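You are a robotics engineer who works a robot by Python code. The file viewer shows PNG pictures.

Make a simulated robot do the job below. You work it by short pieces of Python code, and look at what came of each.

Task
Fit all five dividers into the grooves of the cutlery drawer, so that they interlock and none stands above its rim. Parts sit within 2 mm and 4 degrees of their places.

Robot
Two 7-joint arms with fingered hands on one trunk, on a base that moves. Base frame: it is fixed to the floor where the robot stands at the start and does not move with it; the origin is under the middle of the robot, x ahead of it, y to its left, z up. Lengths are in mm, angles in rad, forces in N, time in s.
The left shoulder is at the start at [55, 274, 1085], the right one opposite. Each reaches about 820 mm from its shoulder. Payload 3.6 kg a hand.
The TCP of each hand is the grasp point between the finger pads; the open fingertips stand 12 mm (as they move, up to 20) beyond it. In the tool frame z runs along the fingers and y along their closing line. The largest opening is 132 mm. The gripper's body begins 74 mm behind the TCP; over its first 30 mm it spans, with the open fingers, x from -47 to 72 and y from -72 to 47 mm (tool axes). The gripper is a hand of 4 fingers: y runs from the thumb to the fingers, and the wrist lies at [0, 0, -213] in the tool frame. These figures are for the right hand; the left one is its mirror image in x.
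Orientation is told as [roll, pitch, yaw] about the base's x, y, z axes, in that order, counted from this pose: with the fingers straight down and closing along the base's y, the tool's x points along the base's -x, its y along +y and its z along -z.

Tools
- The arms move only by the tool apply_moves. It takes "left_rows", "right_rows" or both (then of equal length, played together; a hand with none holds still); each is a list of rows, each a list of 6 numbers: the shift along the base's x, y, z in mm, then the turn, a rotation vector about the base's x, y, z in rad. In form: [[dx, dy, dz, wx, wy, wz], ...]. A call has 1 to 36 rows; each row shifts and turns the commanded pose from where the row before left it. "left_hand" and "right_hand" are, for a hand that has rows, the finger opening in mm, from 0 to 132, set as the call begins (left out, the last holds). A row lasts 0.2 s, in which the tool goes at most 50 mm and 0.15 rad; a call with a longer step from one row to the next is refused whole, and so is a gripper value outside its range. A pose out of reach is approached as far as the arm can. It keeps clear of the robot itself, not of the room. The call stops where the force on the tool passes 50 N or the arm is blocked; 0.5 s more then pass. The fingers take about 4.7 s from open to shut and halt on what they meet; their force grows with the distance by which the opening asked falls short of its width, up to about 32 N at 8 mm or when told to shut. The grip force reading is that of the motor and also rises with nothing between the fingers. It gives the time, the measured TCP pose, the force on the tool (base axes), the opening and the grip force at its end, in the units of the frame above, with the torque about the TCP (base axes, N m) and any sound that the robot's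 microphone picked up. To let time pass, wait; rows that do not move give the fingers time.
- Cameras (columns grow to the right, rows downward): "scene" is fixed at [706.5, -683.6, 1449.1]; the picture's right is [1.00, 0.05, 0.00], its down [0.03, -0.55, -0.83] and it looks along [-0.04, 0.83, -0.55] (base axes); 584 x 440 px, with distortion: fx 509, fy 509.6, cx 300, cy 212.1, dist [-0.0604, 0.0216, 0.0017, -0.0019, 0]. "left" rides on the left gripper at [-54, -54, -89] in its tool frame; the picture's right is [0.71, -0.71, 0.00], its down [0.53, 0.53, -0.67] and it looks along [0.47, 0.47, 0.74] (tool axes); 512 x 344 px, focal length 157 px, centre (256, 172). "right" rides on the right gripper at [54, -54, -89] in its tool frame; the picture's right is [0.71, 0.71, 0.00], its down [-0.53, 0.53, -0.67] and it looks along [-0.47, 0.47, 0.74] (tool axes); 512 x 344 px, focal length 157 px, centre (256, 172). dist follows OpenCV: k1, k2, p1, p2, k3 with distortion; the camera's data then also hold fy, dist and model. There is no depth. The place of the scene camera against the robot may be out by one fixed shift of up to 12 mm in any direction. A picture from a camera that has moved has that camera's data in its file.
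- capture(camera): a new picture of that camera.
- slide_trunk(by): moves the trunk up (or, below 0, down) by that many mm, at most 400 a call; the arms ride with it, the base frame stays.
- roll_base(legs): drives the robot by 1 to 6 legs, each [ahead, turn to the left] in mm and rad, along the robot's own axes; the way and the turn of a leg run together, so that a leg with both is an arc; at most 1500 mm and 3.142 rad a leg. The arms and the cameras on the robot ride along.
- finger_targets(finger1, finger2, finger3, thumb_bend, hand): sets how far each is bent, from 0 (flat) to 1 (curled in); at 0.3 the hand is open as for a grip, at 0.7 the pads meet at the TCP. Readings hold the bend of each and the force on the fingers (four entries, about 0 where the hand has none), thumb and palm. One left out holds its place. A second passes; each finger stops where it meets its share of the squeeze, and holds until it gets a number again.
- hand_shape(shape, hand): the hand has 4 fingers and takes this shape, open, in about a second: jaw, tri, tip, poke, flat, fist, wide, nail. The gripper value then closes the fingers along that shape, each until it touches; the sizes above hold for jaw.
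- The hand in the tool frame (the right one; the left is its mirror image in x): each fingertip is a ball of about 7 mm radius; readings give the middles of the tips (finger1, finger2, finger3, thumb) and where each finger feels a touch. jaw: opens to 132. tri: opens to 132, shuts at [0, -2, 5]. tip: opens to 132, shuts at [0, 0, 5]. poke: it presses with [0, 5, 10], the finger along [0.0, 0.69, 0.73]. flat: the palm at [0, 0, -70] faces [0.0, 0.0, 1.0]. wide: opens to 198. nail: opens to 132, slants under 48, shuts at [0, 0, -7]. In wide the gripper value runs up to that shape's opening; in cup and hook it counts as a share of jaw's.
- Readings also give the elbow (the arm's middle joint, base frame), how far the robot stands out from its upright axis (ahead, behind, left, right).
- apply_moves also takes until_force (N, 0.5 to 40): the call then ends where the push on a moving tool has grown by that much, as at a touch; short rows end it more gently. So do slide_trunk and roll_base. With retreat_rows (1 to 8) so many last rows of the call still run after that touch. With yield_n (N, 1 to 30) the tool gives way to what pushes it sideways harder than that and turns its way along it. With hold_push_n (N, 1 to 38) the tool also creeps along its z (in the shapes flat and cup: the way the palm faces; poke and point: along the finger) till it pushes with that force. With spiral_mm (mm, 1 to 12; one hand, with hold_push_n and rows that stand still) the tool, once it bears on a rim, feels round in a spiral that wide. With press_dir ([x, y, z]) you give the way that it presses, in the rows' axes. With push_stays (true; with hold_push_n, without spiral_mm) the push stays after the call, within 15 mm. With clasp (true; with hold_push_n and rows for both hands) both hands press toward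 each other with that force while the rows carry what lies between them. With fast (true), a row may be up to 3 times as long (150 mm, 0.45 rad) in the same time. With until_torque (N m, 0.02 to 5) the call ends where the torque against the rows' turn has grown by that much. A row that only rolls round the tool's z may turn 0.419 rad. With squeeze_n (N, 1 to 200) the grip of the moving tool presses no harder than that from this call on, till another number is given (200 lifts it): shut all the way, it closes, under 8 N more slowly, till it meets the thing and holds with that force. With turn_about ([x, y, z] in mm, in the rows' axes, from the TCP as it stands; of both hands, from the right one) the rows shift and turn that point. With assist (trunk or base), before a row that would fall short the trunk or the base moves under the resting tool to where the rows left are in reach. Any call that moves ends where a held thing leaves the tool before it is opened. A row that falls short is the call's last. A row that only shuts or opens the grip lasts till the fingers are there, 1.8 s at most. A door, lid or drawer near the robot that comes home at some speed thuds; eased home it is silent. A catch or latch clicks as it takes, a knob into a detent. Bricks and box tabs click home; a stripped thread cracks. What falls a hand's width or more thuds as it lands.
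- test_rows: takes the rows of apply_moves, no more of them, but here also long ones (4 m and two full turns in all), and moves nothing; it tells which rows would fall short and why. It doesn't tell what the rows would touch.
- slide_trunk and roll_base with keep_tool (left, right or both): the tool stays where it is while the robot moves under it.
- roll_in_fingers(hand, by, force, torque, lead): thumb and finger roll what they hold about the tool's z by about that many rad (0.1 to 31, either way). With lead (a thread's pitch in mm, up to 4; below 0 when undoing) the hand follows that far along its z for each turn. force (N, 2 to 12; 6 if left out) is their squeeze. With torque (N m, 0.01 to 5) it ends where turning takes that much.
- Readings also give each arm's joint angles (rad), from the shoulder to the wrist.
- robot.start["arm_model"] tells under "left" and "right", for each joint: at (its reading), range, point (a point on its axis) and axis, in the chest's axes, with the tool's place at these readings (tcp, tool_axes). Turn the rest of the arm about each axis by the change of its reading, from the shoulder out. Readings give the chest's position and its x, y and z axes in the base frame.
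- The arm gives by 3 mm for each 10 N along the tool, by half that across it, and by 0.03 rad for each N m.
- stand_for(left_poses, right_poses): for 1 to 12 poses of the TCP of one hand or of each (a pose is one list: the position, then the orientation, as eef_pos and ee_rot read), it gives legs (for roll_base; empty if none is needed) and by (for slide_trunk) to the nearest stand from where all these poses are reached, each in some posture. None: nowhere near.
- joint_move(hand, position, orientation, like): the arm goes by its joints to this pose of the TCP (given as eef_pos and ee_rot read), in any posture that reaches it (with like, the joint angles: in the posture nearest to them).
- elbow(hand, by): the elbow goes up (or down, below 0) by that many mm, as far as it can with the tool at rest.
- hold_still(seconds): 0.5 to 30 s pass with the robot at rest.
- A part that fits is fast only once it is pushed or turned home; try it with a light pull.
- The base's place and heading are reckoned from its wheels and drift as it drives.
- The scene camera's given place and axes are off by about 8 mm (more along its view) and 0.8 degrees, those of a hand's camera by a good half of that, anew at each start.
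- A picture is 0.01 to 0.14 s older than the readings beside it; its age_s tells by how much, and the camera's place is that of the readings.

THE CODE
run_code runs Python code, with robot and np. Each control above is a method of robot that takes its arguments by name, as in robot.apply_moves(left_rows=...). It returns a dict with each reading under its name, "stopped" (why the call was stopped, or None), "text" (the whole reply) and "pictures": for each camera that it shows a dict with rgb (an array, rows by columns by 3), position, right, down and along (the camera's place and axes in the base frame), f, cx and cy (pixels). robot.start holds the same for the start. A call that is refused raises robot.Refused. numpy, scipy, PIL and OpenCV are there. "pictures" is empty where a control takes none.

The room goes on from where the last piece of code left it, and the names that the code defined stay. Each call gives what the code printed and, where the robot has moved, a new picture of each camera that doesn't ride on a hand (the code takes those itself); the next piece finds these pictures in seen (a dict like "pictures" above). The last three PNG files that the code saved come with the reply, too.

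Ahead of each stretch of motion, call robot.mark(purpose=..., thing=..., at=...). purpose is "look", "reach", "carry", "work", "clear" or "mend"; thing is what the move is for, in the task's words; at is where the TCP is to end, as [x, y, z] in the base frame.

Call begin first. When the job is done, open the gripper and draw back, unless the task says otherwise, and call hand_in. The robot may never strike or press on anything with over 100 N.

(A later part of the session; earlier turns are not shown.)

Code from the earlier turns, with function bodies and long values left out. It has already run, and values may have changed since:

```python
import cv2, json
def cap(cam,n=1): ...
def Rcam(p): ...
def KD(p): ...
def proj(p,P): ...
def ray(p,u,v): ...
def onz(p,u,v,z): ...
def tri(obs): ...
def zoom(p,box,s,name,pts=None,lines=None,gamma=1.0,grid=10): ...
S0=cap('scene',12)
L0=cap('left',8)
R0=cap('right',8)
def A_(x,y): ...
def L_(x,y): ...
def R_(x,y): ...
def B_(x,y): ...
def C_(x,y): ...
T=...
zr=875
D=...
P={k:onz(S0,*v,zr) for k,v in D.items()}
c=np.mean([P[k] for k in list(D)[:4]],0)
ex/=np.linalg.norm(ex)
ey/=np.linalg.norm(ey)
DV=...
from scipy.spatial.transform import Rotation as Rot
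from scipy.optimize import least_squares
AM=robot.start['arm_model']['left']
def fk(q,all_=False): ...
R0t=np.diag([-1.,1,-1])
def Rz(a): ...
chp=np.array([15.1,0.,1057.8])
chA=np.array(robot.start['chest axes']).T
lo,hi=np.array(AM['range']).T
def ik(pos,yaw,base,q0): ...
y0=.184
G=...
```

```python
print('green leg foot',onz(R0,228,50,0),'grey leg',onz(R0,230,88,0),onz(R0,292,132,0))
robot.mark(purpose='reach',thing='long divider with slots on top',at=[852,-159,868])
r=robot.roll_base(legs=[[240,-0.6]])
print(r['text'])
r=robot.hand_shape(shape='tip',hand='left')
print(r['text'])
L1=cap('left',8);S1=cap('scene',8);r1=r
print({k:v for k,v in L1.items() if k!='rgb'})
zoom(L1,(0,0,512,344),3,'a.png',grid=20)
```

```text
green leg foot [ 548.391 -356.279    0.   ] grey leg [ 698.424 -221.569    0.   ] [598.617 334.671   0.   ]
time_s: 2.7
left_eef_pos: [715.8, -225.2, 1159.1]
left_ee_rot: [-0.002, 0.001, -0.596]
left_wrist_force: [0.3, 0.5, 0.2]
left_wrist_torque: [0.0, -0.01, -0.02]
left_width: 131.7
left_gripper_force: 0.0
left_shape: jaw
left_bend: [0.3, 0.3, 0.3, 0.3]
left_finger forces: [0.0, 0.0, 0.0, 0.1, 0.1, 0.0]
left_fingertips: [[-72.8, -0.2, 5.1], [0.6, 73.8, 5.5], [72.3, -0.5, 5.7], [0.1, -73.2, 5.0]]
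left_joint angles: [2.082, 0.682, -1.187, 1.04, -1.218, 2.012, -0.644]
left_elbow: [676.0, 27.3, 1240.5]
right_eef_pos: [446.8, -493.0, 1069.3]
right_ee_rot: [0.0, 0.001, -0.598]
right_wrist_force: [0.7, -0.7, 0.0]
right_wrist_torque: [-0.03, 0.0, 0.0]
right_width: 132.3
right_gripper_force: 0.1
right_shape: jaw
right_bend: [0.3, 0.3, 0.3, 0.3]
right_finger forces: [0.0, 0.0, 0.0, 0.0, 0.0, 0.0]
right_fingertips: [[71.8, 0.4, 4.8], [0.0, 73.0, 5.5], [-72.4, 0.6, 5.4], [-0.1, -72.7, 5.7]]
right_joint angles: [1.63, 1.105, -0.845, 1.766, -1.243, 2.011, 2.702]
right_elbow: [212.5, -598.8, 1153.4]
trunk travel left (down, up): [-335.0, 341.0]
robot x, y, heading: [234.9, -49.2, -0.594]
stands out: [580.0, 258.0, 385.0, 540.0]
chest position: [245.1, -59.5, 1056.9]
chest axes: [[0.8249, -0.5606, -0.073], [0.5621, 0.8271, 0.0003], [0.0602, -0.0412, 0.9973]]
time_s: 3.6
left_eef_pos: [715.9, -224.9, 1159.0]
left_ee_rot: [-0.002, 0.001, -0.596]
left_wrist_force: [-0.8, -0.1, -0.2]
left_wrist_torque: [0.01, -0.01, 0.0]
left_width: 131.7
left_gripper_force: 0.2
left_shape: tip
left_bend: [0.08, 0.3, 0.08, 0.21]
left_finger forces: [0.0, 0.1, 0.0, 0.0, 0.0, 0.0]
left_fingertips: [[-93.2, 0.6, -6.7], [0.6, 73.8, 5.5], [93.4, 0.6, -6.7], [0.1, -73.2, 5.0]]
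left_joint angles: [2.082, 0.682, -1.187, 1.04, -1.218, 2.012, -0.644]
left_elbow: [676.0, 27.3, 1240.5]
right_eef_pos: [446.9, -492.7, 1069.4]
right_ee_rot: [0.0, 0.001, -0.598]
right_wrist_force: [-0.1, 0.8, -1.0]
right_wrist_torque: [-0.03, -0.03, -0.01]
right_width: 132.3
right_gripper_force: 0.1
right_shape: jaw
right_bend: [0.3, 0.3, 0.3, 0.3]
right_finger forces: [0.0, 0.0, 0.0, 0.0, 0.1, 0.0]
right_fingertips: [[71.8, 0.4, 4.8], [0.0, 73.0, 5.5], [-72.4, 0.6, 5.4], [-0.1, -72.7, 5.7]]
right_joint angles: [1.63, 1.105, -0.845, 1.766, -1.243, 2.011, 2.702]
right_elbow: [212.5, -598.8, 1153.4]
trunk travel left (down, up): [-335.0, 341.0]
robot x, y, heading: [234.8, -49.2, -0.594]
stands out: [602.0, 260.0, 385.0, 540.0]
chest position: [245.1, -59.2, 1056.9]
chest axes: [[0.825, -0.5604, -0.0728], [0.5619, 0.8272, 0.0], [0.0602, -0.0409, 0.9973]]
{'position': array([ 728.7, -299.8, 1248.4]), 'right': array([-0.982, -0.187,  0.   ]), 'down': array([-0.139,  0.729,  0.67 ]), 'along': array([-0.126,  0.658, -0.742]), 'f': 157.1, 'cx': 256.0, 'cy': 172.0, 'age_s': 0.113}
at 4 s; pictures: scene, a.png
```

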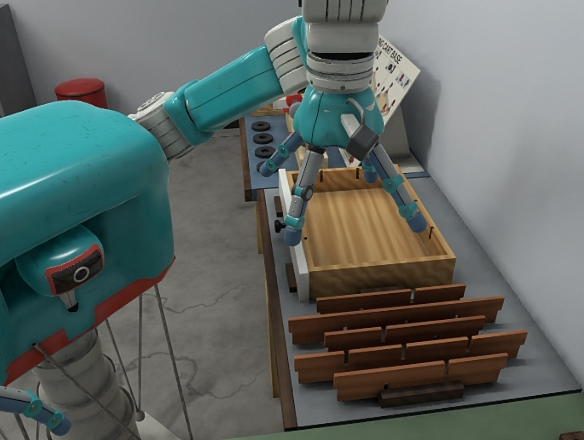

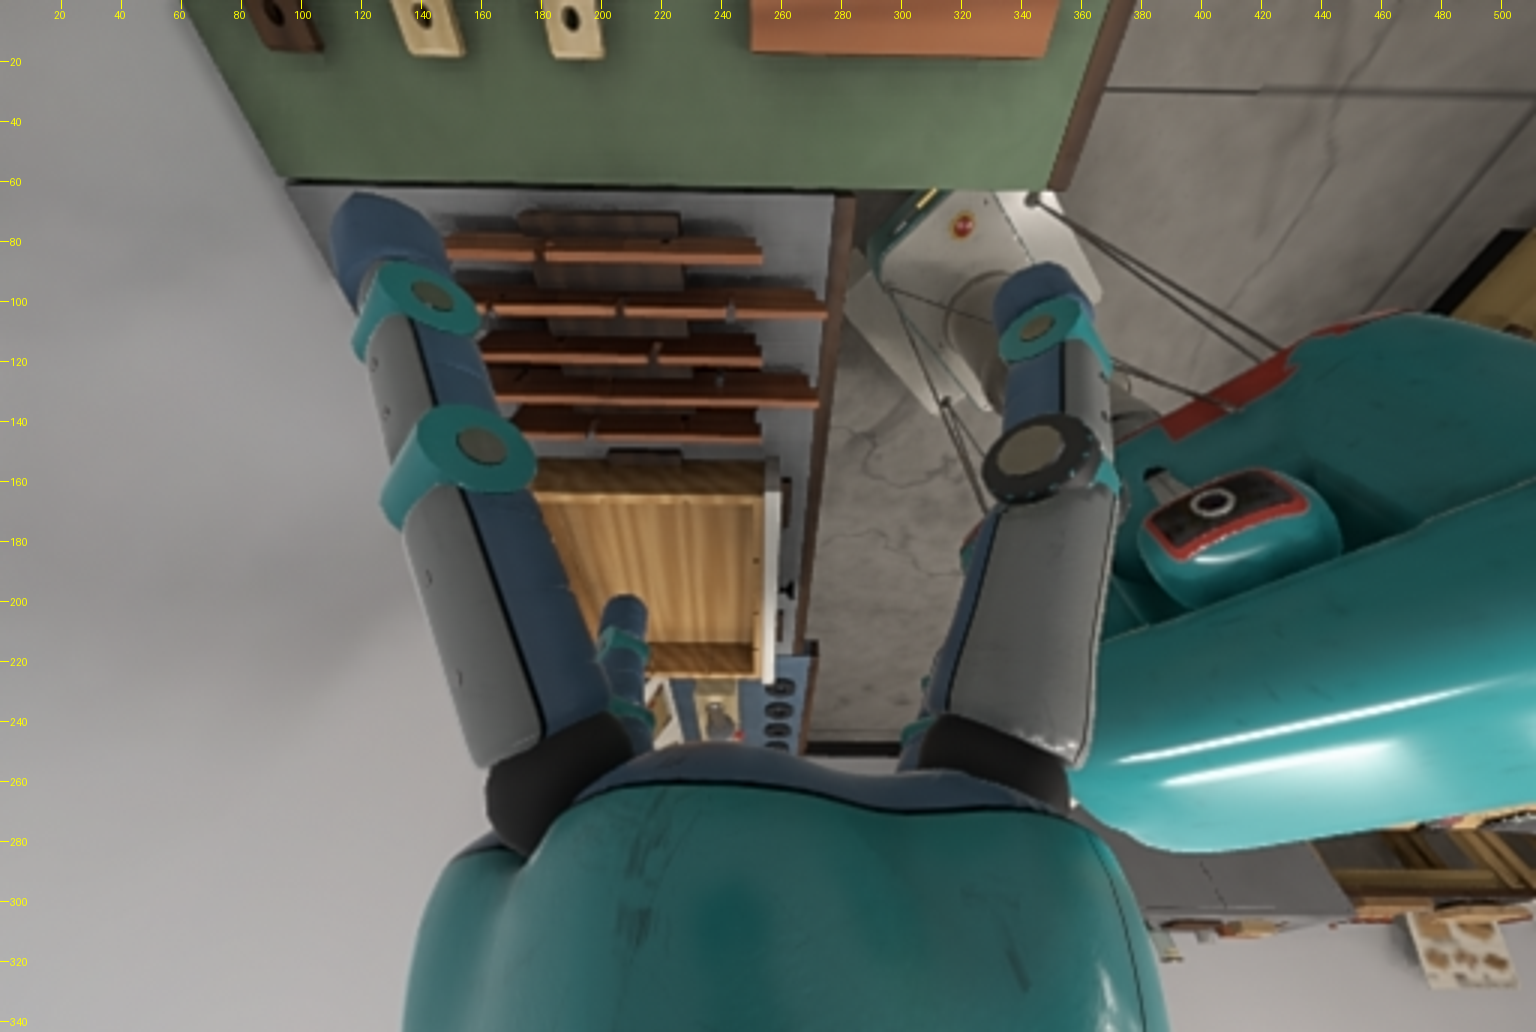

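```python
KEYS=['time_s','stopped','left_eef_pos','left_ee_rot','left_wrist_force','left_wrist_torque','left_width','left_gripper_force','left_bend','left_finger forces','left_fingertips','left_joint angles','chest position']
def show(r):
    for k in KEYS: print(k,r.get(k),end='; ')
    for k in r:
        if k not in robot.start and k not in KEYS: print(k,r[k],end='; ')
    print()
def ease(n):
    t=np.arange(n+1)/n; return .5*t+.5*(3*t*t-2*t**3)
def rows_line(d,w=(0,0,0),step=35,wstep=.115,n=None):
    d=np.array(d,float);w=np.array(w,float)
    if n is None: n=int(max(1,np.ceil(np.linalg.norm(d)/step),np.ceil(np.linalg.norm(w)/wstep)))
    return [list(map(float,np.r_[d*k,w*k])) for k in np.diff(ease(n))]
SH=[]
def shot(r,n=8,tag=''):
    s=dict(r=r,L=cap('left',n),S=cap('scene',n),tag=tag);SH.append(s);return s
SH.append(dict(r=r1,L=L1,S=S1,tag='1'))
d=np.array([850,-159,965])-r1['left_eef_pos']
rows=rows_line(d,[0,0,.184+.596],n=12)
print(robot.test_rows(left_rows=rows)['text'])
r=robot.apply_moves(left_rows=rows,left_hand=20);show(r)
s=shot(r,tag='2')
print({k:v for k,v in s['L'].items() if k!='rgb'})
zoom(s['L'],(0,0,512,344),3,'a.png',grid=20)
zoom(s['S'],(280,160,540,420),5,'b.png',grid=20)
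```

```text
every row is in reach
left fingertips at the last pose, as now bent (base frame): [[940.0, -142.0, 973.0], [835.0, -87.0, 961.0], [757.0, -176.0, 973.0], [862.0, -230.0, 961.0]]
time_s 7.2; stopped None; left_eef_pos [847.3, -159.5, 966.3]; left_ee_rot [0.0, 0.003, 0.183]; left_wrist_force [0.0, -0.1, -0.6]; left_wrist_torque [-0.01, 0.01, -0.03]; left_width 20.4; left_gripper_force 0.1; left_bend [0.08, 0.64, 0.08, 0.64]; left_finger forces [0.0, 0.0, 0.0, 0.0, 0.0, 0.0]; left_fingertips [[-92.8, -0.2, -5.6], [0.2, 17.0, 4.8], [92.8, -0.3, -6.7], [0.7, -17.0, 6.3]]; left_joint angles [1.829, 0.927, -1.564, 1.22, -1.222, 1.557, -0.147]; chest position [243.9, -58.1, 1057.4]; left joints allow a turn about the tool's z of [2.793, -3.491]; 
{'position': array([ 909.1, -201.3, 1055.9]), 'right': array([-0.565, -0.825,  0.001]), 'down': array([-0.612,  0.42 ,  0.67 ]), 'along': array([-0.553,  0.378, -0.742]), 'f': 157.1, 'cx': 256.0, 'cy': 172.0, 'age_s': 0.094}
at 7 s; pictures: scene, a.png, b.png
```

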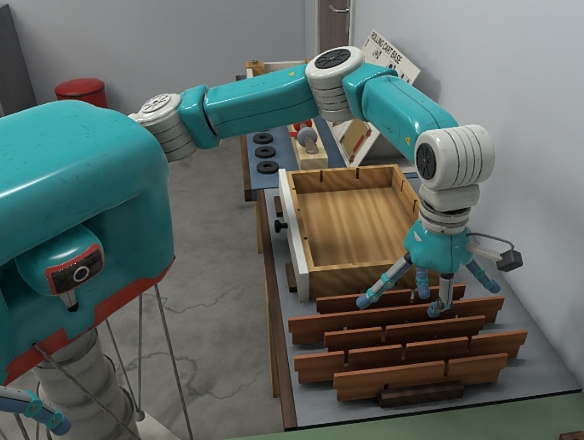

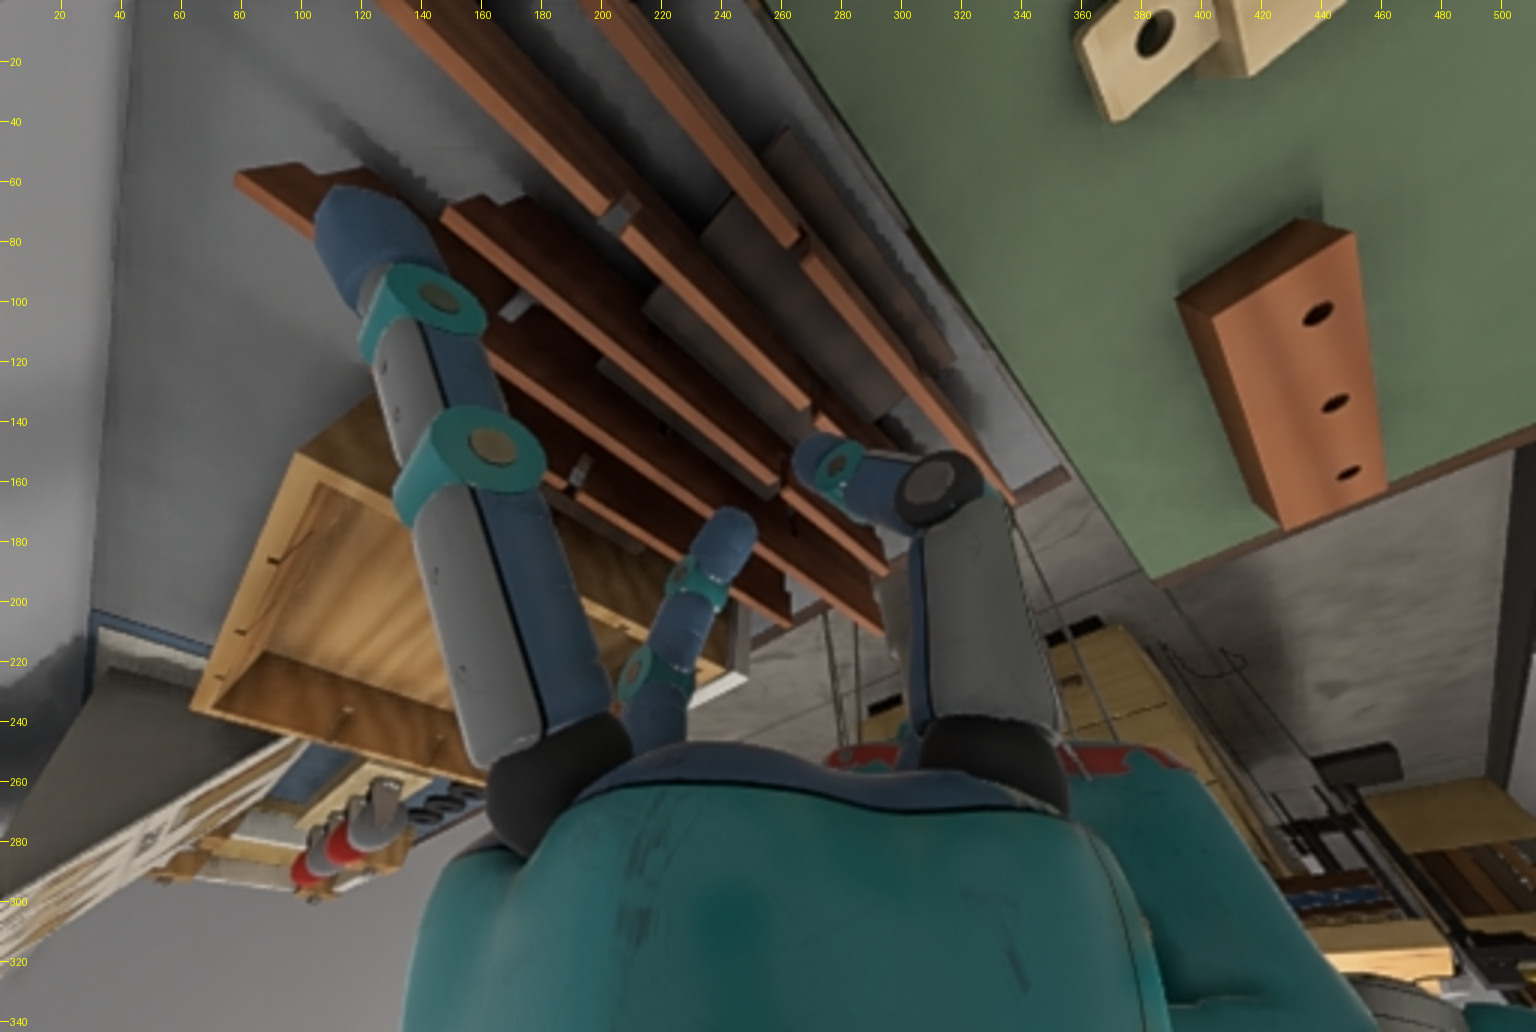

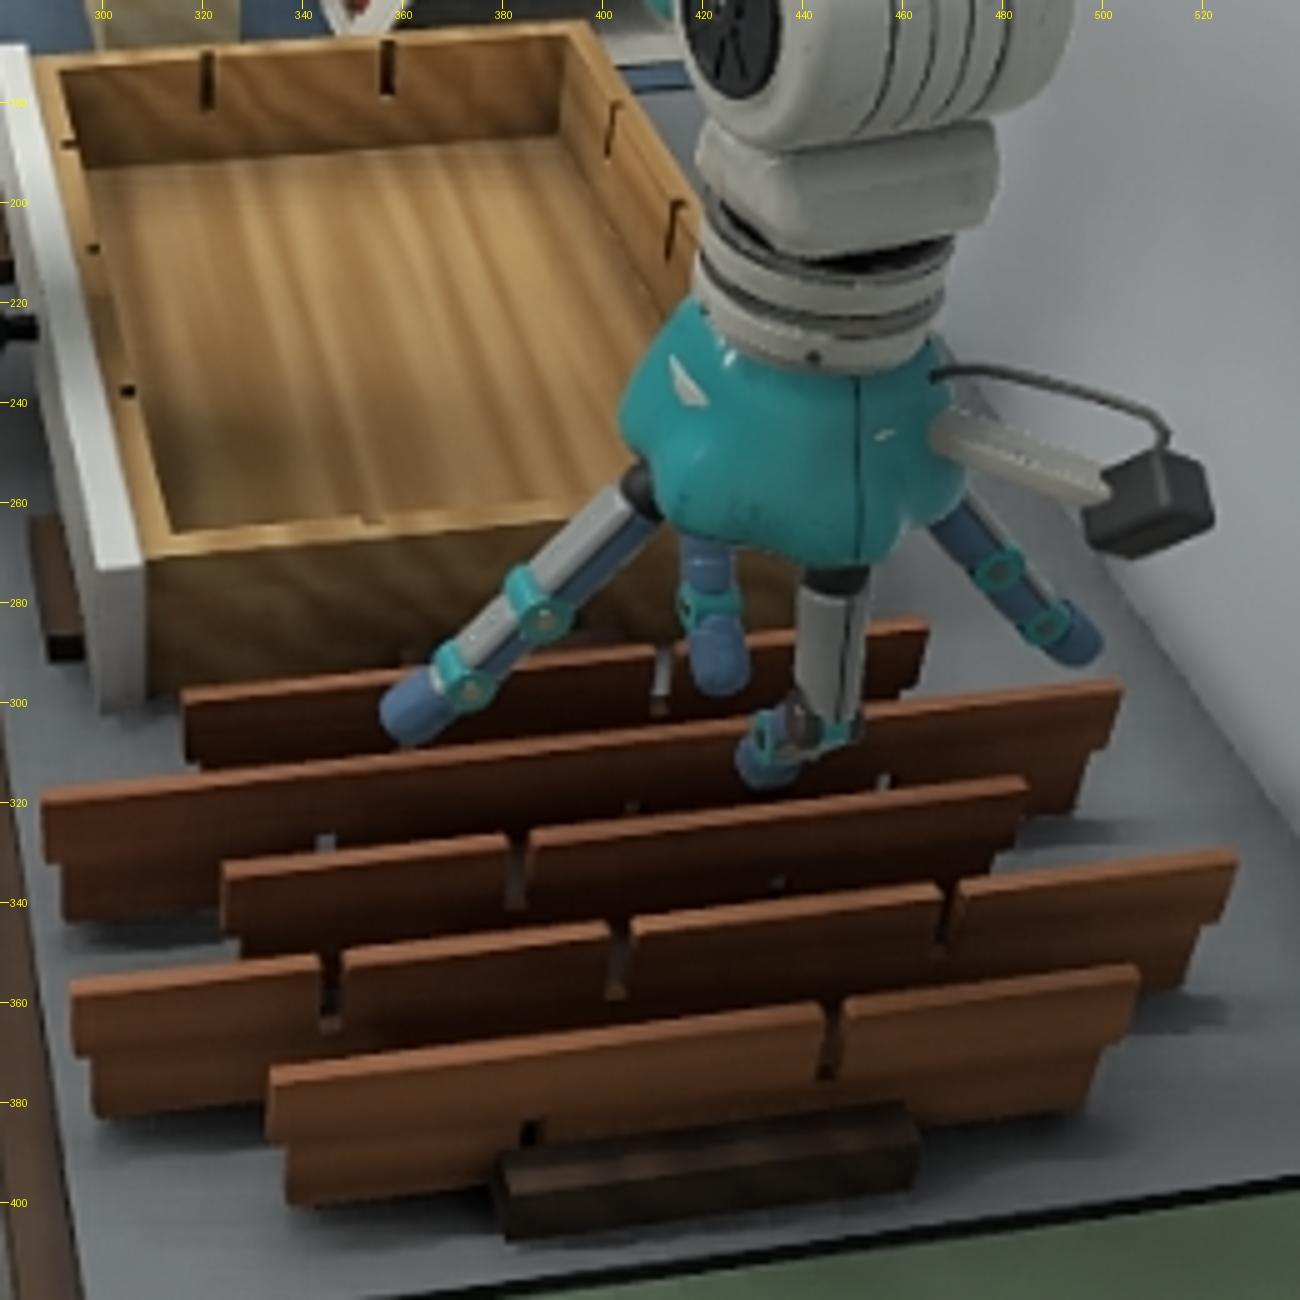

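```python
L2=SH[1]['L'];S2=SH[1]['S']
zoom(L2,(70,30,230,130),9,'a.png',gamma=.6)
zoom(L2,(190,60,350,220),8,'b.png',gamma=.6)
zoom(L2,(50,125,260,265),7,'c.png',gamma=.7)
print(SH[1]['r']['text'])
```

```text
time_s: 7.2
left_eef_pos: [847.3, -159.5, 966.3]
left_ee_rot: [0.0, 0.003, 0.183]
left_wrist_force: [0.0, -0.1, -0.6]
left_wrist_torque: [-0.01, 0.01, -0.03]
left_width: 20.4
left_gripper_force: 0.1
left_shape: tip
left_bend: [0.08, 0.64, 0.08, 0.64]
left_finger forces: [0.0, 0.0, 0.0, 0.0, 0.0, 0.0]
left_fingertips: [[-92.8, -0.2, -5.6], [0.2, 17.0, 4.8], [92.8, -0.3, -6.7], [0.7, -17.0, 6.3]]
left_joint angles: [1.829, 0.927, -1.564, 1.22, -1.222, 1.557, -0.147]
left_elbow: [728.2, 101.0, 1173.5]
right_eef_pos: [446.9, -492.6, 1069.4]
right_ee_rot: [0.0, 0.001, -0.598]
right_wrist_force: [-0.1, -0.9, 0.6]
right_wrist_torque: [-0.01, 0.0, 0.0]
right_width: 132.3
right_gripper_force: 0.1
right_shape: jaw
right_bend: [0.3, 0.3, 0.3, 0.3]
right_finger forces: [0.0, 0.0, 0.0, 0.0, 0.0, 0.1]
right_fingertips: [[71.8, 0.4, 4.8], [0.0, 73.0, 5.5], [-72.4, 0.6, 5.4], [-0.1, -72.7, 5.7]]
right_joint angles: [1.628, 1.105, -0.845, 1.768, -1.244, 2.009, 2.702]
right_elbow: [210.1, -600.3, 1153.6]
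left joints allow a turn about the tool's z of: [2.793, -3.491]
trunk travel left (down, up): [-335.0, 341.0]
robot x, y, heading: [234.9, -49.3, -0.594]
stands out: [679.0, 260.0, 482.0, 540.0]
chest position: [243.9, -58.1, 1057.4]
chest axes: [[0.825, -0.5604, -0.0724], [0.5619, 0.8272, 0.0], [0.0599, -0.0407, 0.9974]]
at 7 s; pictures: a.png, b.png, c.png
```

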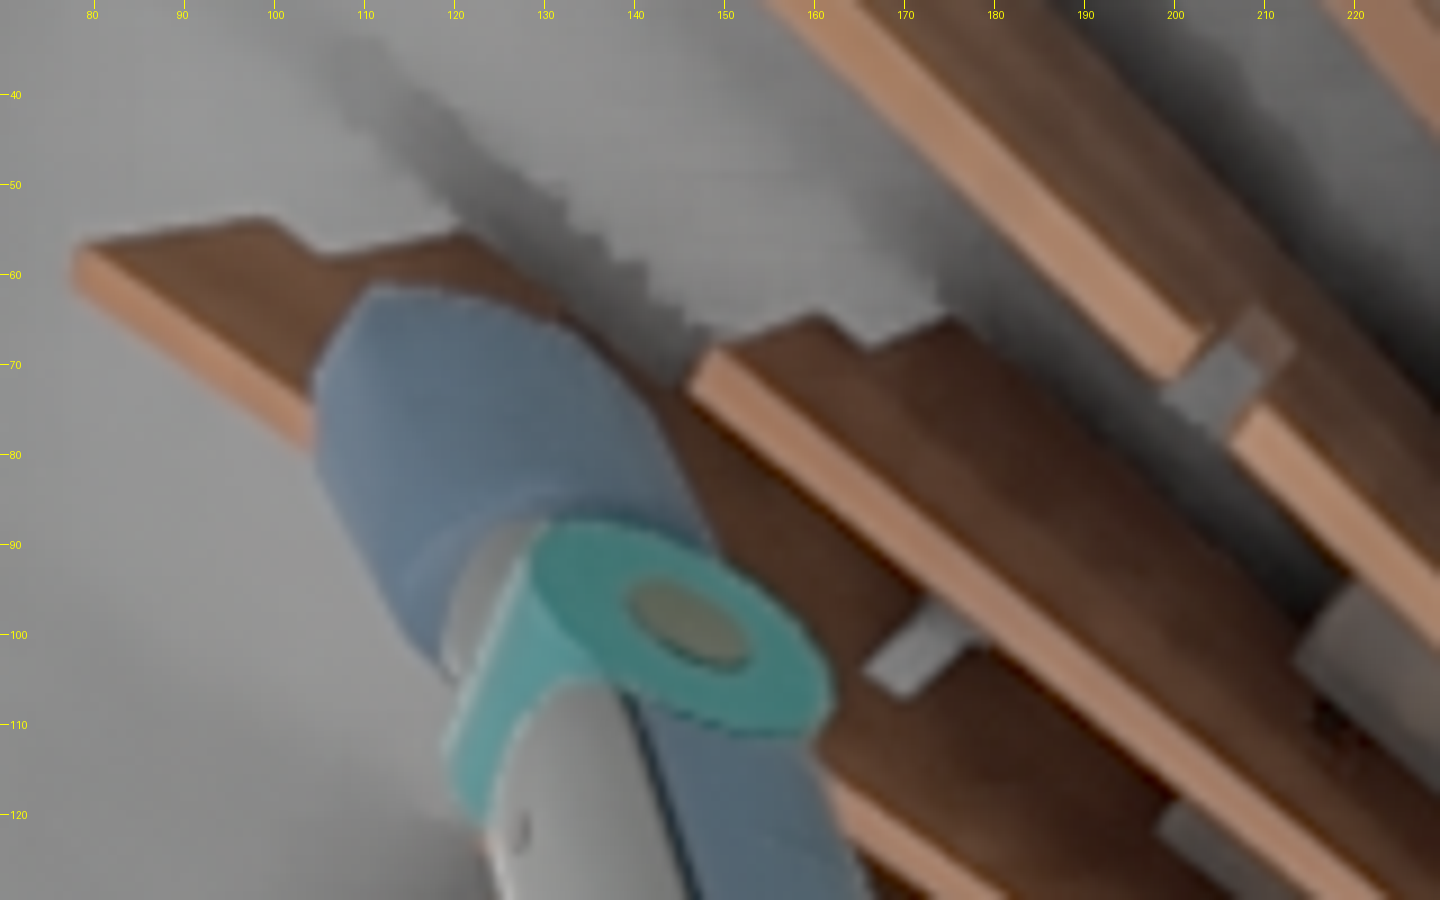

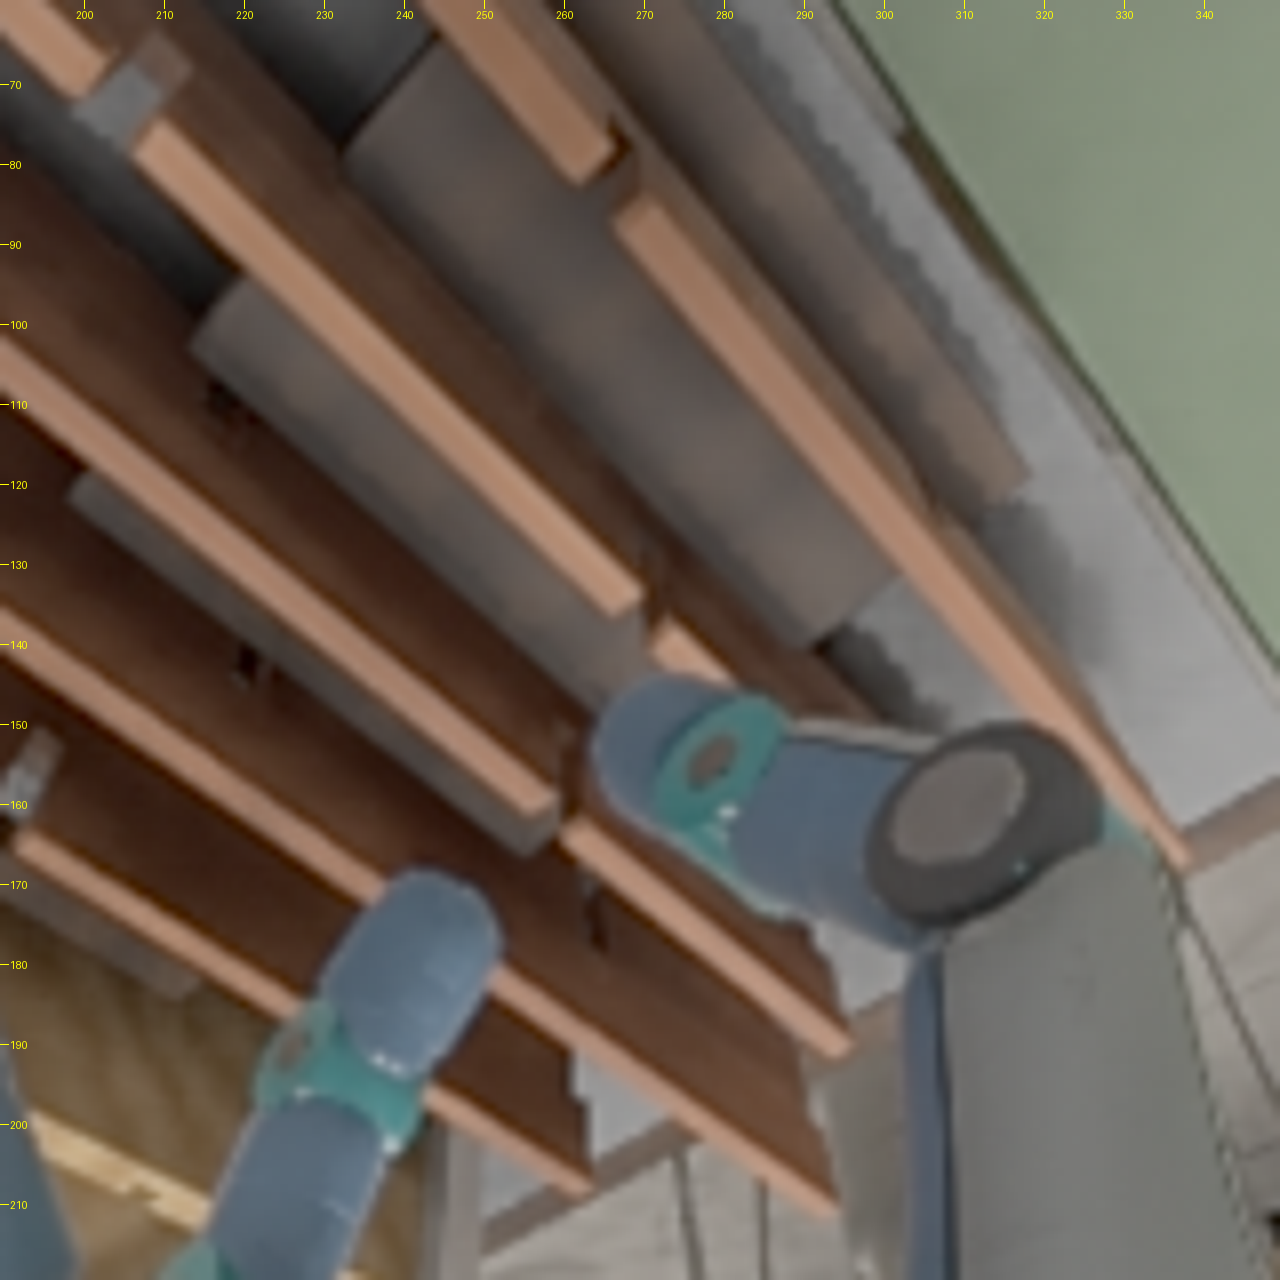

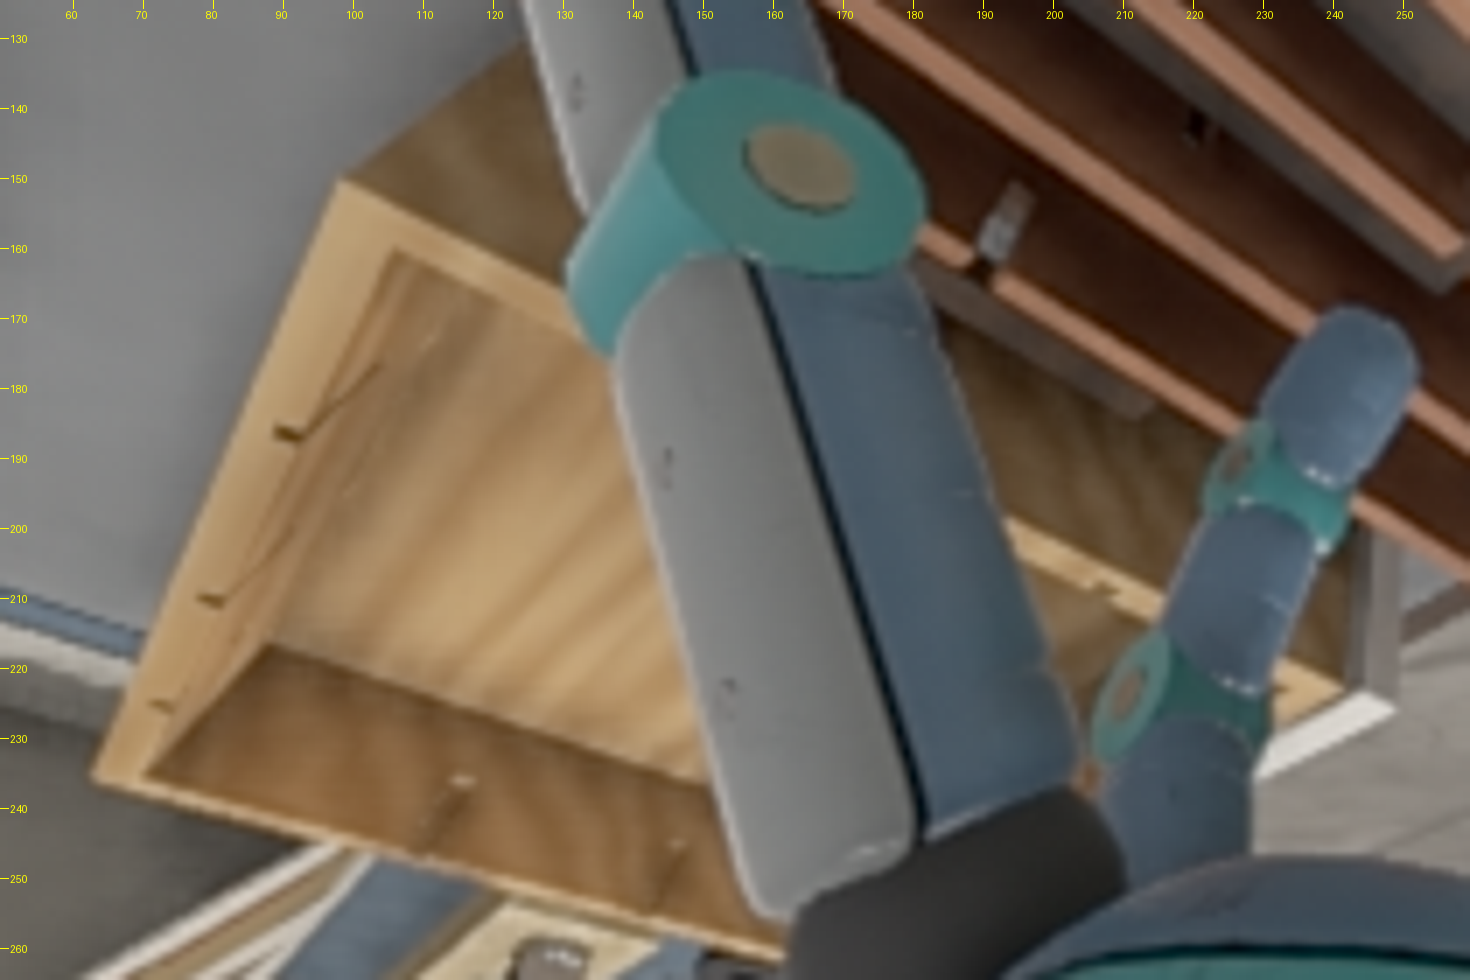

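```python
src=r'''
from scipy.ndimage import map_coordinates
import time
X={};PR={}
def par(k,v,s,m=None):
    X[k]=np.array(v,float);PR[k]=(np.array(v if m is None else m,float),np.ones(len(v))*np.array(s,float))
def rv(w): return cv2.Rodrigues(np.array(w,float))[0]
def slots(k,X):
    gx,gy=X['gx'],X['gy']
    return {1:([gx[1]],[gx[0]]),5:([gx[1]],[gx[0]]),3:([-gx[1]],[-gx[0]]),4:(list(-gy[::-1]),[]),2:([],list(gy))}[k]
def geom(k,X):
    E=[];B=[]
    if k=='D':
        a,b,w,H,gw,gd,gh=X['dd'];gx,gy=X['gx'],X['gy'];g=gw/2
        pts=[(-a,-b,0)]
        for x in gx: pts+=[(x-g,-b,1),(x-g,-b-gd,1),(x+g,-b-gd,1),(x+g,-b,1)]
        pts+=[(a,-b,0)]
        for y in gy: pts+=[(a,y-g,1),(a+gd,y-g,1),(a+gd,y+g,1),(a,y+g,1)]
        pts+=[(a,b,0)]
        for x in gx[::-1]: pts+=[(x+g,b,1),(x+g,b+gd,1),(x-g,b+gd,1),(x-g,b,1)]
        pts+=[(-a,b,0)]
        for y in gy[::-1]: pts+=[(-a,y+g,1),(-a-gd,y+g,1),(-a-gd,y-g,1),(-a,y-g,1)]
        for i,p in enumerate(pts):
            q=pts[(i+1)%len(pts)];E.append([(p[0],p[1],0),(q[0],q[1],0)])
            if p[2] and abs(p[0])<=a and abs(p[1])<=b: E.append([(p[0],p[1],0),(p[0],p[1],-gh)])
        o=[(-a-w,-b-w),(a+w,-b-w),(a+w,b+w),(-a-w,b+w)];inn=[(-a,-b),(a,-b),(a,b),(-a,b)]
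        for i in range(3): E.append([(*o[i],0),(*o[i+1],0)])
        for i in (1,2): E.append([(*o[i],0),(*o[i],-H)])
        for i in range(4): E.append([(*inn[i],-H),(*inn[(i+1)%4],-H)])
        for s in (-1,1):
            xs=[-a-w]+[v for x in gx for v in (x-g,x+g)]+[a+w];ys=[-b-w]+[v for y in gy for v in (y-g,y+g)]+[b+w]
            B+=[[(-a-w,s*b,-H-6),(a+w,s*(b+w),-gh)],[(-a-w,s*(b+gd),-gh),(a+w,s*(b+w),0)],[(s*a,-b-w,-H-6),(s*(a+w),b+w,-gh)],[(s*(a+gd),-b-w,-gh),(s*(a+w),b+w,0)]]
            B+=[[(xs[i],s*b,-gh),(xs[i+1],s*(b+gd),0)] for i in range(0,6,2)]+[[(s*a,ys[i],-gh),(s*(a+gd),ys[i+1],0)] for i in range(0,8,2)]
        B.append([(-a-w-17,-b-w-9,-H-6),(-a-w,b+w+9,5)])
    else:
        t,h,Ls,Ll,tab,th,sw,sd,sb=X['vd'];L=Ll if k in (2,4) else Ls;top,bot=slots(k,X);g=sw/2;t=t/2
        pts=[(-L,0)]
        for x in top: pts+=[(x-g,0),(x-g,-sd),(x+g,-sd),(x+g,0)]
        pts+=[(L,0),(L,-th),(L-tab,-th),(L-tab,-h)]
        for x in bot[::-1]: pts+=[(x+g,-h),(x+g,-sb),(x-g,-sb),(x-g,-h)]
        pts+=[(-L+tab,-h),(-L+tab,-th),(-L,-th)]
        for i,p in enumerate(pts):
            q=pts[(i+1)%len(pts)]
            E+=[[(p[0],-t,p[1]),(q[0],-t,q[1])],[(p[0],t,p[1]),(q[0],t,q[1])],[(p[0],-t,p[1]),(p[0],t,p[1])]]
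        xs=[-L]+[v for x in top for v in (x-g,x+g)]+[L];B+=[[(xs[i],-t,-th),(xs[i+1],t,0)] for i in range(0,len(xs),2)]
        xs=[-L+tab]+[v for x in bot for v in (x-g,x+g)]+[L-tab];B+=[[(xs[i],-t,-h),(xs[i+1],t,-th)] for i in range(0,len(xs),2)]
    return np.array(E,float),np.sort(np.array(B,float),axis=1)
def pose(key,X):
    v=X[key]
    if key[0]=='d': return Rz_(v[3]),v[:3]
    if key[0]=='r': return Rz_(v[2])@rv([v[3],0,0]),np.array([v[0],v[1],X['zt'][0]])
    if key[0]=='p':
        R,t=pose('dp',X);return R@Rz_(v[5])@rv([v[3],v[4],0]),t+R@v[:3]
    return Rz_(v[5])@rv([v[3],v[4],0]),v[:3]
def Rz_(a):
    c,s=np.cos(a),np.sin(a);return np.array([[c,-s,0],[s,c,0],[0,0,1.]])
def orth(R):
    u,_,v=np.linalg.svd(R);return u@v
def cam(V,X):
    p=V['p'];R=V['R'];m=X['m'+V['c']];i=X['i'+V['c']];pos=p['position']+R@m[:3];R=R@rv(m[3:])
    if V['n']: n=X[V['n']];pos=pos+n[:3];R=rv(n[3:])@R
    q=dict(p);q.update(position=pos,right=R[:,0],down=R[:,1],along=R[:,2],f=p['f']*(1+i[0]),fy=p.get('fy',p['f'])*(1+i[0]),cx=p['cx']+i[1],cy=p['cy']+i[2]);return q
VW={}
def view(name,p,c,objs,ns=None,polys=(),sc=1,mask=None):
    n=None
    if ns is not None: n='n'+name;par(n,np.zeros(6),ns)
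    m=np.zeros(p['rgb'].shape[:2],np.uint8) if mask is None else mask.copy()
    for po in polys: cv2.fillPoly(m,[np.round(np.array(po)/sc).astype(np.int32)],1)
    VW[name]=dict(p=p,c=c,R=orth(Rcam(p).T),n=n,objs=objs,mask=cv2.dilate(m,np.ones((5,5),np.uint8)),obs={},pts=[],name=name)
def hit(o,P,B):
    d=P-o;L=np.linalg.norm(d,axis=1);d=d/L[:,None];d=np.where(abs(d)<1e-9,1e-9,d)
    t0=(B[None,:,0]+.02-o)/d[:,None];t1=(B[None,:,1]-.02-o)/d[:,None]
    a=np.minimum(t0,t1).max(2);b=np.maximum(t0,t1).min(2)
    return ((a<b)&(b>0)&(a<L[:,None]-.1)).any(1)
def samples(V,k,step=2.,mar=1.2):
    q=cam(V,X);E,_=geom(k,X);R,t=pose(V['objs'][k],X);W=E@R.T+t;I=[];T=[]
    H_,W_=V['mask'].shape
    for i,(a,b) in enumerate(W):
        ts=np.linspace(0,1,60);Q=a+ts[:,None]*(b-a);ok=(Q-q['position'])@q['along']>25
        if ok.sum()<2: continue
        ts=ts[ok];uv=proj(q,Q[ok]);s=np.r_[0,np.cumsum(np.linalg.norm(np.diff(uv,axis=0),axis=1))]
        if s[-1]<2*mar: continue
        st=step if s[-1]>40 else step*.6
        n=int((s[-1]-2*mar)/st)+1;ss=np.linspace(mar,s[-1]-mar,n) if n>1 else [s[-1]/2]
        I+=[i]*n;T+=list(np.interp(ss,s,ts))
    I=np.array(I,int);T=np.array(T)
    if len(I)==0: return I,T,np.zeros((0,2)),np.zeros((0,2))
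    P=W[I,0]+T[:,None]*(W[I,1]-W[I,0]);uv=proj(q,P);tg=proj(q,P+1e-3*(W[I,1]-W[I,0]))-uv;tg/=np.linalg.norm(tg,axis=1)[:,None]
    ok=(uv[:,0]>3)&(uv[:,0]<W_-4)&(uv[:,1]>3)&(uv[:,1]<H_-4)
    ok&=V['mask'][np.clip(uv[:,1].round(),0,H_-1).astype(int),np.clip(uv[:,0].round(),0,W_-1).astype(int)]==0
    for k2,key in V['objs'].items():
        R2,t2=pose(key,X);ok&=~hit((q['position']-t2)@R2,(P-t2)@R2,geom(k2,X)[1])
    R2,t2=pose('r3',X);R2=Rz_(X['r3'][2]);ok&=~hit((q['position']-t2)@R2,(P-t2)@R2,np.array([[(-64,-100,-64),(64,100,-40)]]))
    return I[ok],T[ok],uv[ok],tg[ok]
def measure(V,rng=2.,thr=7,close=1.8):
    im=V['p']['rgb'];S={k:samples(V,k) for k in V['objs']}
    if 'sp' not in V:
        from scipy.ndimage import spline_filter
        V['sp']=[spline_filter(im[...,c].astype(float),3) for c in range(3)]
    auv=np.vstack([s[2] for s in S.values()]);atg=np.vstack([s[3] for s in S.values()]);aid=np.concatenate([s[0]+1000*j for j,s in enumerate(S.values())])
    V['obs']={}
    for j,(k,(I,T,uv,tg)) in enumerate(S.items()):
        if len(I)==0 or k in V.get('skip',()): continue
        n=np.c_[-tg[:,1],tg[:,0]];ds=np.arange(-rng-.6,rng+.61,.1)
        pr=0
        for o in (-.5,.5):
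            Q=uv[:,None]+ds[None,:,None]*n[:,None]+o*tg[:,None]
            pr=pr+np.stack([map_coordinates(V['sp'][c],[Q[...,1],Q[...,0]],order=3,prefilter=False,mode='nearest') for c in range(3)],-1)/2
        g=np.linalg.norm(pr[:,10:]-pr[:,:-10],axis=2);dm=ds[5:-5]
        pk=np.zeros_like(g);pk[:,1:-1]=(g[:,1:-1]>g[:,:-2])&(g[:,1:-1]>=g[:,2:])
        sc=pk*g*np.exp(-.5*(dm/rng)**2);b=np.clip(sc.argmax(1),1,len(dm)-2);ar=np.arange(len(I))
        den=g[ar,b-1]-2*g[ar,b]+g[ar,b+1];off=dm[b]+.05*np.clip((g[ar,b-1]-g[ar,b+1])/np.minimum(den,-1e-6),-1,1)
        ok=sc[ar,b]>thr
        D=auv[None]-uv[:,None];dn=abs((D*n[:,None]).sum(2));dt=abs((D*tg[:,None]).sum(2))
        near=((dn<close)&(dt<1.1)&(abs(tg@atg.T)>.85)&(aid[None]!=(I+1000*j)[:,None])).any(1)
        w=np.minimum(1,g[ar,b]/30)*np.where(near,.25,1)
        cnt=np.bincount(I[ok],minlength=I.max()+1)[I];w=w/np.sqrt(np.maximum(1,cnt/12))
        if ok.any(): V['obs'][k]=(I[ok],T[ok],(uv+off[:,None]*n)[ok],n[ok],w[ok])
def vres(V,X,G,raw=False):
    q=cam(V,X);out=[];ws=[]
    for k,(I,T,uv,n,w) in V['obs'].items():
        if k not in G: G[k]=geom(k,X)[0]
        E=G[k];R,t=pose(V['objs'][k],X);P=(E[I,0]+T[:,None]*(E[I,1]-E[I,0]))@R.T+t
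        out.append(((proj(q,P)-uv)*n).sum(1));ws.append(w)
    for f,uv,w in V['pts']:
        out.append(proj(q,f(X))[0]-uv);ws.append(np.ones(2)*w)
    if not out: return np.zeros(0),np.zeros(0)
    return np.concatenate(out),np.concatenate(ws)
EXTRA=[]
COV={}
def solve(names,free=None,it=4,c=.5,sig=.3):
    Vs=[VW[n] for n in names];shape=['dd','vd','gx','gy']
    dep={V['name']:set(shape+['zt','m'+V['c'],'i'+V['c'],V['n']]+list(V['objs'].values())+V.get('dep',[])) for V in Vs}
    used=set().union(*dep.values());EX=[(f,ks) for f,ks,need in EXTRA if need in used]
    for f,ks in EX: used|=set(ks)
    free=[k for k in X if k in used and (free is None or k in free)];idx={};n=0
    for k in free: idx[k]=slice(n,n+len(X[k]));n+=len(X[k])
    for _ in range(it):
        Hs=np.zeros((n,n));g=np.zeros(n);G={}
        for k in free:
            s=idx[k];Hs[s,s]+=np.diag(1/PR[k][1]**2);g[s]+=(X[k]-PR[k][0])/PR[k][1]**2
        base=[vres(V,X,G) for V in Vs];Js=[np.zeros((len(b[0]),n)) for b in base]
        be=[f(X) for f,ks in EX];Je=[np.zeros((len(b),n)) for b in be]
        for k in free:
            for j in range(len(X[k])):
                old=X[k][j];X[k][j]+=1e-5;G2={} if k in shape else G
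                for V,b,J in zip(Vs,base,Js):
                    if k in dep[V['name']]: J[:,idx[k].start+j]=(vres(V,X,G2)[0]-b[0])/1e-5
                for (f,ks),b,J in zip(EX,be,Je):
                    if k in ks: J[:,idx[k].start+j]=(f(X)-b)/1e-5
                X[k][j]=old
        for (r,w),J in zip(base,Js):
            W=(w/sig)**2/(1+(r/c)**2);Hs+=J.T@(J*W[:,None]);g+=J.T@(W*r)
        for r,J in zip(be,Je): Hs+=J.T@J;g+=J.T@r
        d=-np.linalg.solve(Hs,g)
        for k in free: X[k]+=d[idx[k]]
    C=np.sqrt(np.diag(np.linalg.inv(Hs)))
    for k in free: COV[k]=C[idx[k]]
    return {V['name']:(len(b[0]),round(float(np.median(abs(b[0]))),3)) for V,b in zip(Vs,base) if len(b[0])}
def fit(names,free=None,rngs=(2,1.5,1.2)):
    for rg in rngs:
        for n in names: measure(VW[n],rg)
        o=solve(names,free,it=3,c=rg/4)
    return o
def over(name,box,s,fn,gamma=.7):
    V=VW[name];ls=[]
    for k in V['objs']:
        I,T,uv,tg=samples(V,k,1.,.3);ls+=[[a-.2*t,a+.2*t] for a,t in zip(uv,tg)]
    zoom(V['p'],box,s,fn,lines=ls,gamma=gamma,grid=20)
def rep(ks):
    for k in ks: print(k,np.round(X[k],4),'+-',np.round(COV.get(k,0),4))
'''
open('ba.py','w').write(src);exec(src)
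np.set_printoptions(precision=4,suppress=True,linewidth=180)
par('dp',[787,205,873,.185],[50,50,50,.1]);par('dd',[124,175,12,58,7.5,6,28],[10,10,3,5,1,1,2]);par('gx',[-52,35.5],5);par('gy',[-86.5,16.7,104],5)
par('vd',[6,56,129,180,6,27,7.5,28.5,27.5],[1,3,5,5,1,2,1,2,2]);par('zt',[873],20)
for k,m in {1:(830,-46.6),2:(837.7,-84.6),3:(844.4,-121.1),4:(851.8,-159.4),5:(858.5,-197.2)}.items(): par('r%d'%k,[*m,.183,0],[30,30,.1,.02])
par('mS',np.zeros(6),[12,12,15,.015,.015,.015]);par('mL',np.zeros(6),[4,4,5,.008,.008,.008]);par('iS',[0,0,0],[.004,1,1]);par('iL',[0,-.25,-.25],[.004,.5,.5])
RACK={'D':'dp',1:'r1',2:'r2',3:'r3',4:'r4',5:'r5'}
NS=[.6,.6,.6,.001,.001,.001]
view('S0',S0,'S',dict(RACK))
view('L0',L0,'L',{'D':'dp'},[10,10,1,.001,.001,.02],[[(925,600),(1000,520),(1090,530),(1130,650),(1130,2000),(850,2000),(890,720)]],6)
BODY=[(487,780),(620,712),(640,750),(700,740),(820,768),(900,768),(920,712),(1060,730),(1075,820),(1130,900),(1170,1032),(400,1032),(440,870),(505,845)]
F1=[(310,220),(335,183),(400,190),(440,260),(490,310),(500,400),(548,450),(612,715),(475,775),(412,530),(390,500),(400,465),(355,355)]
view('L1',L1,'L',dict(RACK),NS,[BODY,F1,[(600,600),(645,590),(660,750),(600,750)],[(990,260),(1090,260),(1130,500),(1090,780),(900,780)]],3)
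view('L2',L2,'L',dict(RACK),NS,[BODY,F1,[(620,670),(668,565),(720,505),(758,520),(690,750),(620,750)],[(790,450),(815,430),(970,450),(1010,510),(1065,740),(905,740),(908,535),(830,510)]],3)
def dpt(k,sx,y=0,z=0,key=None):
    def f(X):
        R,t=pose(key or 'r%d'%k,X);L=X['vd'][3 if k in(2,4) else 2]
        x=sx*L if sx in (1,-1) else slots(k,X)[0][int(sx[1])]
        return R@np.array([x,y,z])+t
    return f
def cpt(sx,sy,o=0):
    def f(X):
        R,t=pose('dp',X);a,b,w=X['dd'][:3];return R@np.array([sx*(a+o*w),sy*(b+o*w),0])+t
    return f
def Z(box,s): return lambda x,y:np.array([box[0]+x/s-.5,box[1]+y/s-.5])
a2,b2,c2,f3=Z((70,30),9),Z((190,60),8),Z((50,125),7),Z((0,0),3)
VW['S0']['pts']=[(dpt(k,s),np.array(DV[k][i]),1) for k in DV for i,s in((0,-1),(1,1))]+[(cpt(-1,1),D['in far front'],1),(cpt(1,1),D['in far back'],1),(cpt(1,-1),D['in near back'],1),(cpt(-1,-1),D['in near front'],1),(cpt(1,-1,1),D['out near back'],1)]+[(dpt(k,'s%d'%i),q,1) for k in DV for i,q in enumerate(DV[k][2])]
VW['L2']['pts']=[(dpt(2,1),a2(76,267),1),(dpt(3,1),a2(703,367),1),(dpt(3,-1),b2(845,1052),1),(dpt(2,-1),b2(833,1212),1),(dpt(1,-1),b2(587,1193),1),(dpt(5,-1),b2(1187,864),1),(dpt(4,'s2'),b2(122,108),1),(dpt(4,'s1'),b2(646,621),1),(dpt(5,'s0'),b2(617,190),1),(cpt(1,-1,1),c2(338,178),1),(cpt(1,-1),c2(394,248),1),(cpt(1,1),c2(140,775),1)]
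VW['L1']['pts']=[(dpt(5,-1),f3(762,258),1),(dpt(4,-1),f3(827,314),1),(dpt(3,-1),f3(762,361),1),(dpt(2,-1),f3(818,404),1),(dpt(1,-1),f3(761,439),1),(cpt(-1,-1),f3(754,503),1),(cpt(-1,1),f3(754,673),1)]
VW['L0']['pts']=[(cpt(1,1),L_(46,193),1),(cpt(-1,1),L_(912,660),1)]
N=['S0','L0','L1','L2']
print(solve(N,it=8,c=3,sig=.5))
for n in N: VW[n]['pts']=[]
t0=time.time();print(fit(N),time.time()-t0);rep(X)
over('S0',(270,155,540,415),5,'a.png');over('L2',(50,0,350,265),5,'b.png');over('L1',(130,60,290,240),7,'c.png')
```

```text
{'S0': (42, 0.122), 'L0': (4, 0.077), 'L1': (14, 0.141), 'L2': (24, 0.074)}
{'S0': (2133, 0.12), 'L0': (339, 0.079), 'L1': (904, 0.139), 'L2': (1646, 0.134)} 2.6712021827697754
dp [775.2112 195.9394 882.6667   0.1764] +- [1.9351 1.7521 4.2702 0.0058]
dd [119.6984 169.09    11.8524  54.977    6.6133   5.8394  27.9993] +- [0.5538 0.7819 0.1002 0.283  0.1814 0.2124 2.    ]
gx [-49.982   34.8527] +- [0.2659 0.1832]
gy [-84.7987  14.9013  99.5629] +- [0.4052 0.1731 0.4702]
vd [  6.1208  53.2589 124.3894 174.3051   5.629   26.3234   7.2378  27.0046  26.1537] +- [0.051  0.3217 0.5796 0.8072 0.0926 0.2112 0.1016 0.246  0.2621]
zt [878.8535] +- [4.2425]
r1 [815.3299 -46.996    0.1749   0.0107] +- [1.3175 1.3895 0.0059 0.0077]
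r2 [821.8939 -84.1      0.1755   0.0012] +- [1.3409 1.4212 0.0058 0.0039]
r3 [ 828.6129 -121.447     0.1754    0.0098] +- [1.3899 1.4707 0.0059 0.0043]
r4 [ 835.0202 -158.8       0.1754   -0.0014] +- [1.4749 1.5374 0.0058 0.0032]
r5 [ 841.756  -195.9661    0.1753   -0.0039] +- [1.586  1.6213 0.0058 0.0023]
mS [-7.8468  9.7502 17.5215  0.0145 -0.0021  0.0083] +- [3.8433 3.565  4.4496 0.002  0.0051 0.0032]
mL [-0.787  -3.1843 -7.2332 -0.0003 -0.004  -0.0049] +- [1.87   2.9519 3.3507 0.0018 0.004  0.0044]
iS [0.0001 0.0244 0.1481] +- [0.0024 0.8535 0.9472]
iL [-0.0006 -0.777  -0.5348] +- [0.002  0.2311 0.29  ]
nL0 [-6.5138 -1.56    0.3263  0.      0.0001  0.002 ] +- [2.4619 2.4509 0.7453 0.0009 0.0009 0.0013]
nL1 [-0.0793 -0.0468  0.1129 -0.0008  0.0002  0.0003] +- [0.5901 0.5899 0.5344 0.0008 0.0009 0.0008]
nL2 [ 0.1564  0.0441 -0.2012  0.0008  0.0003 -0.0003] +- [0.5898 0.5898 0.5723 0.0009 0.0008 0.0008]
at 7 s; pictures: a.png, b.png, c.png
```

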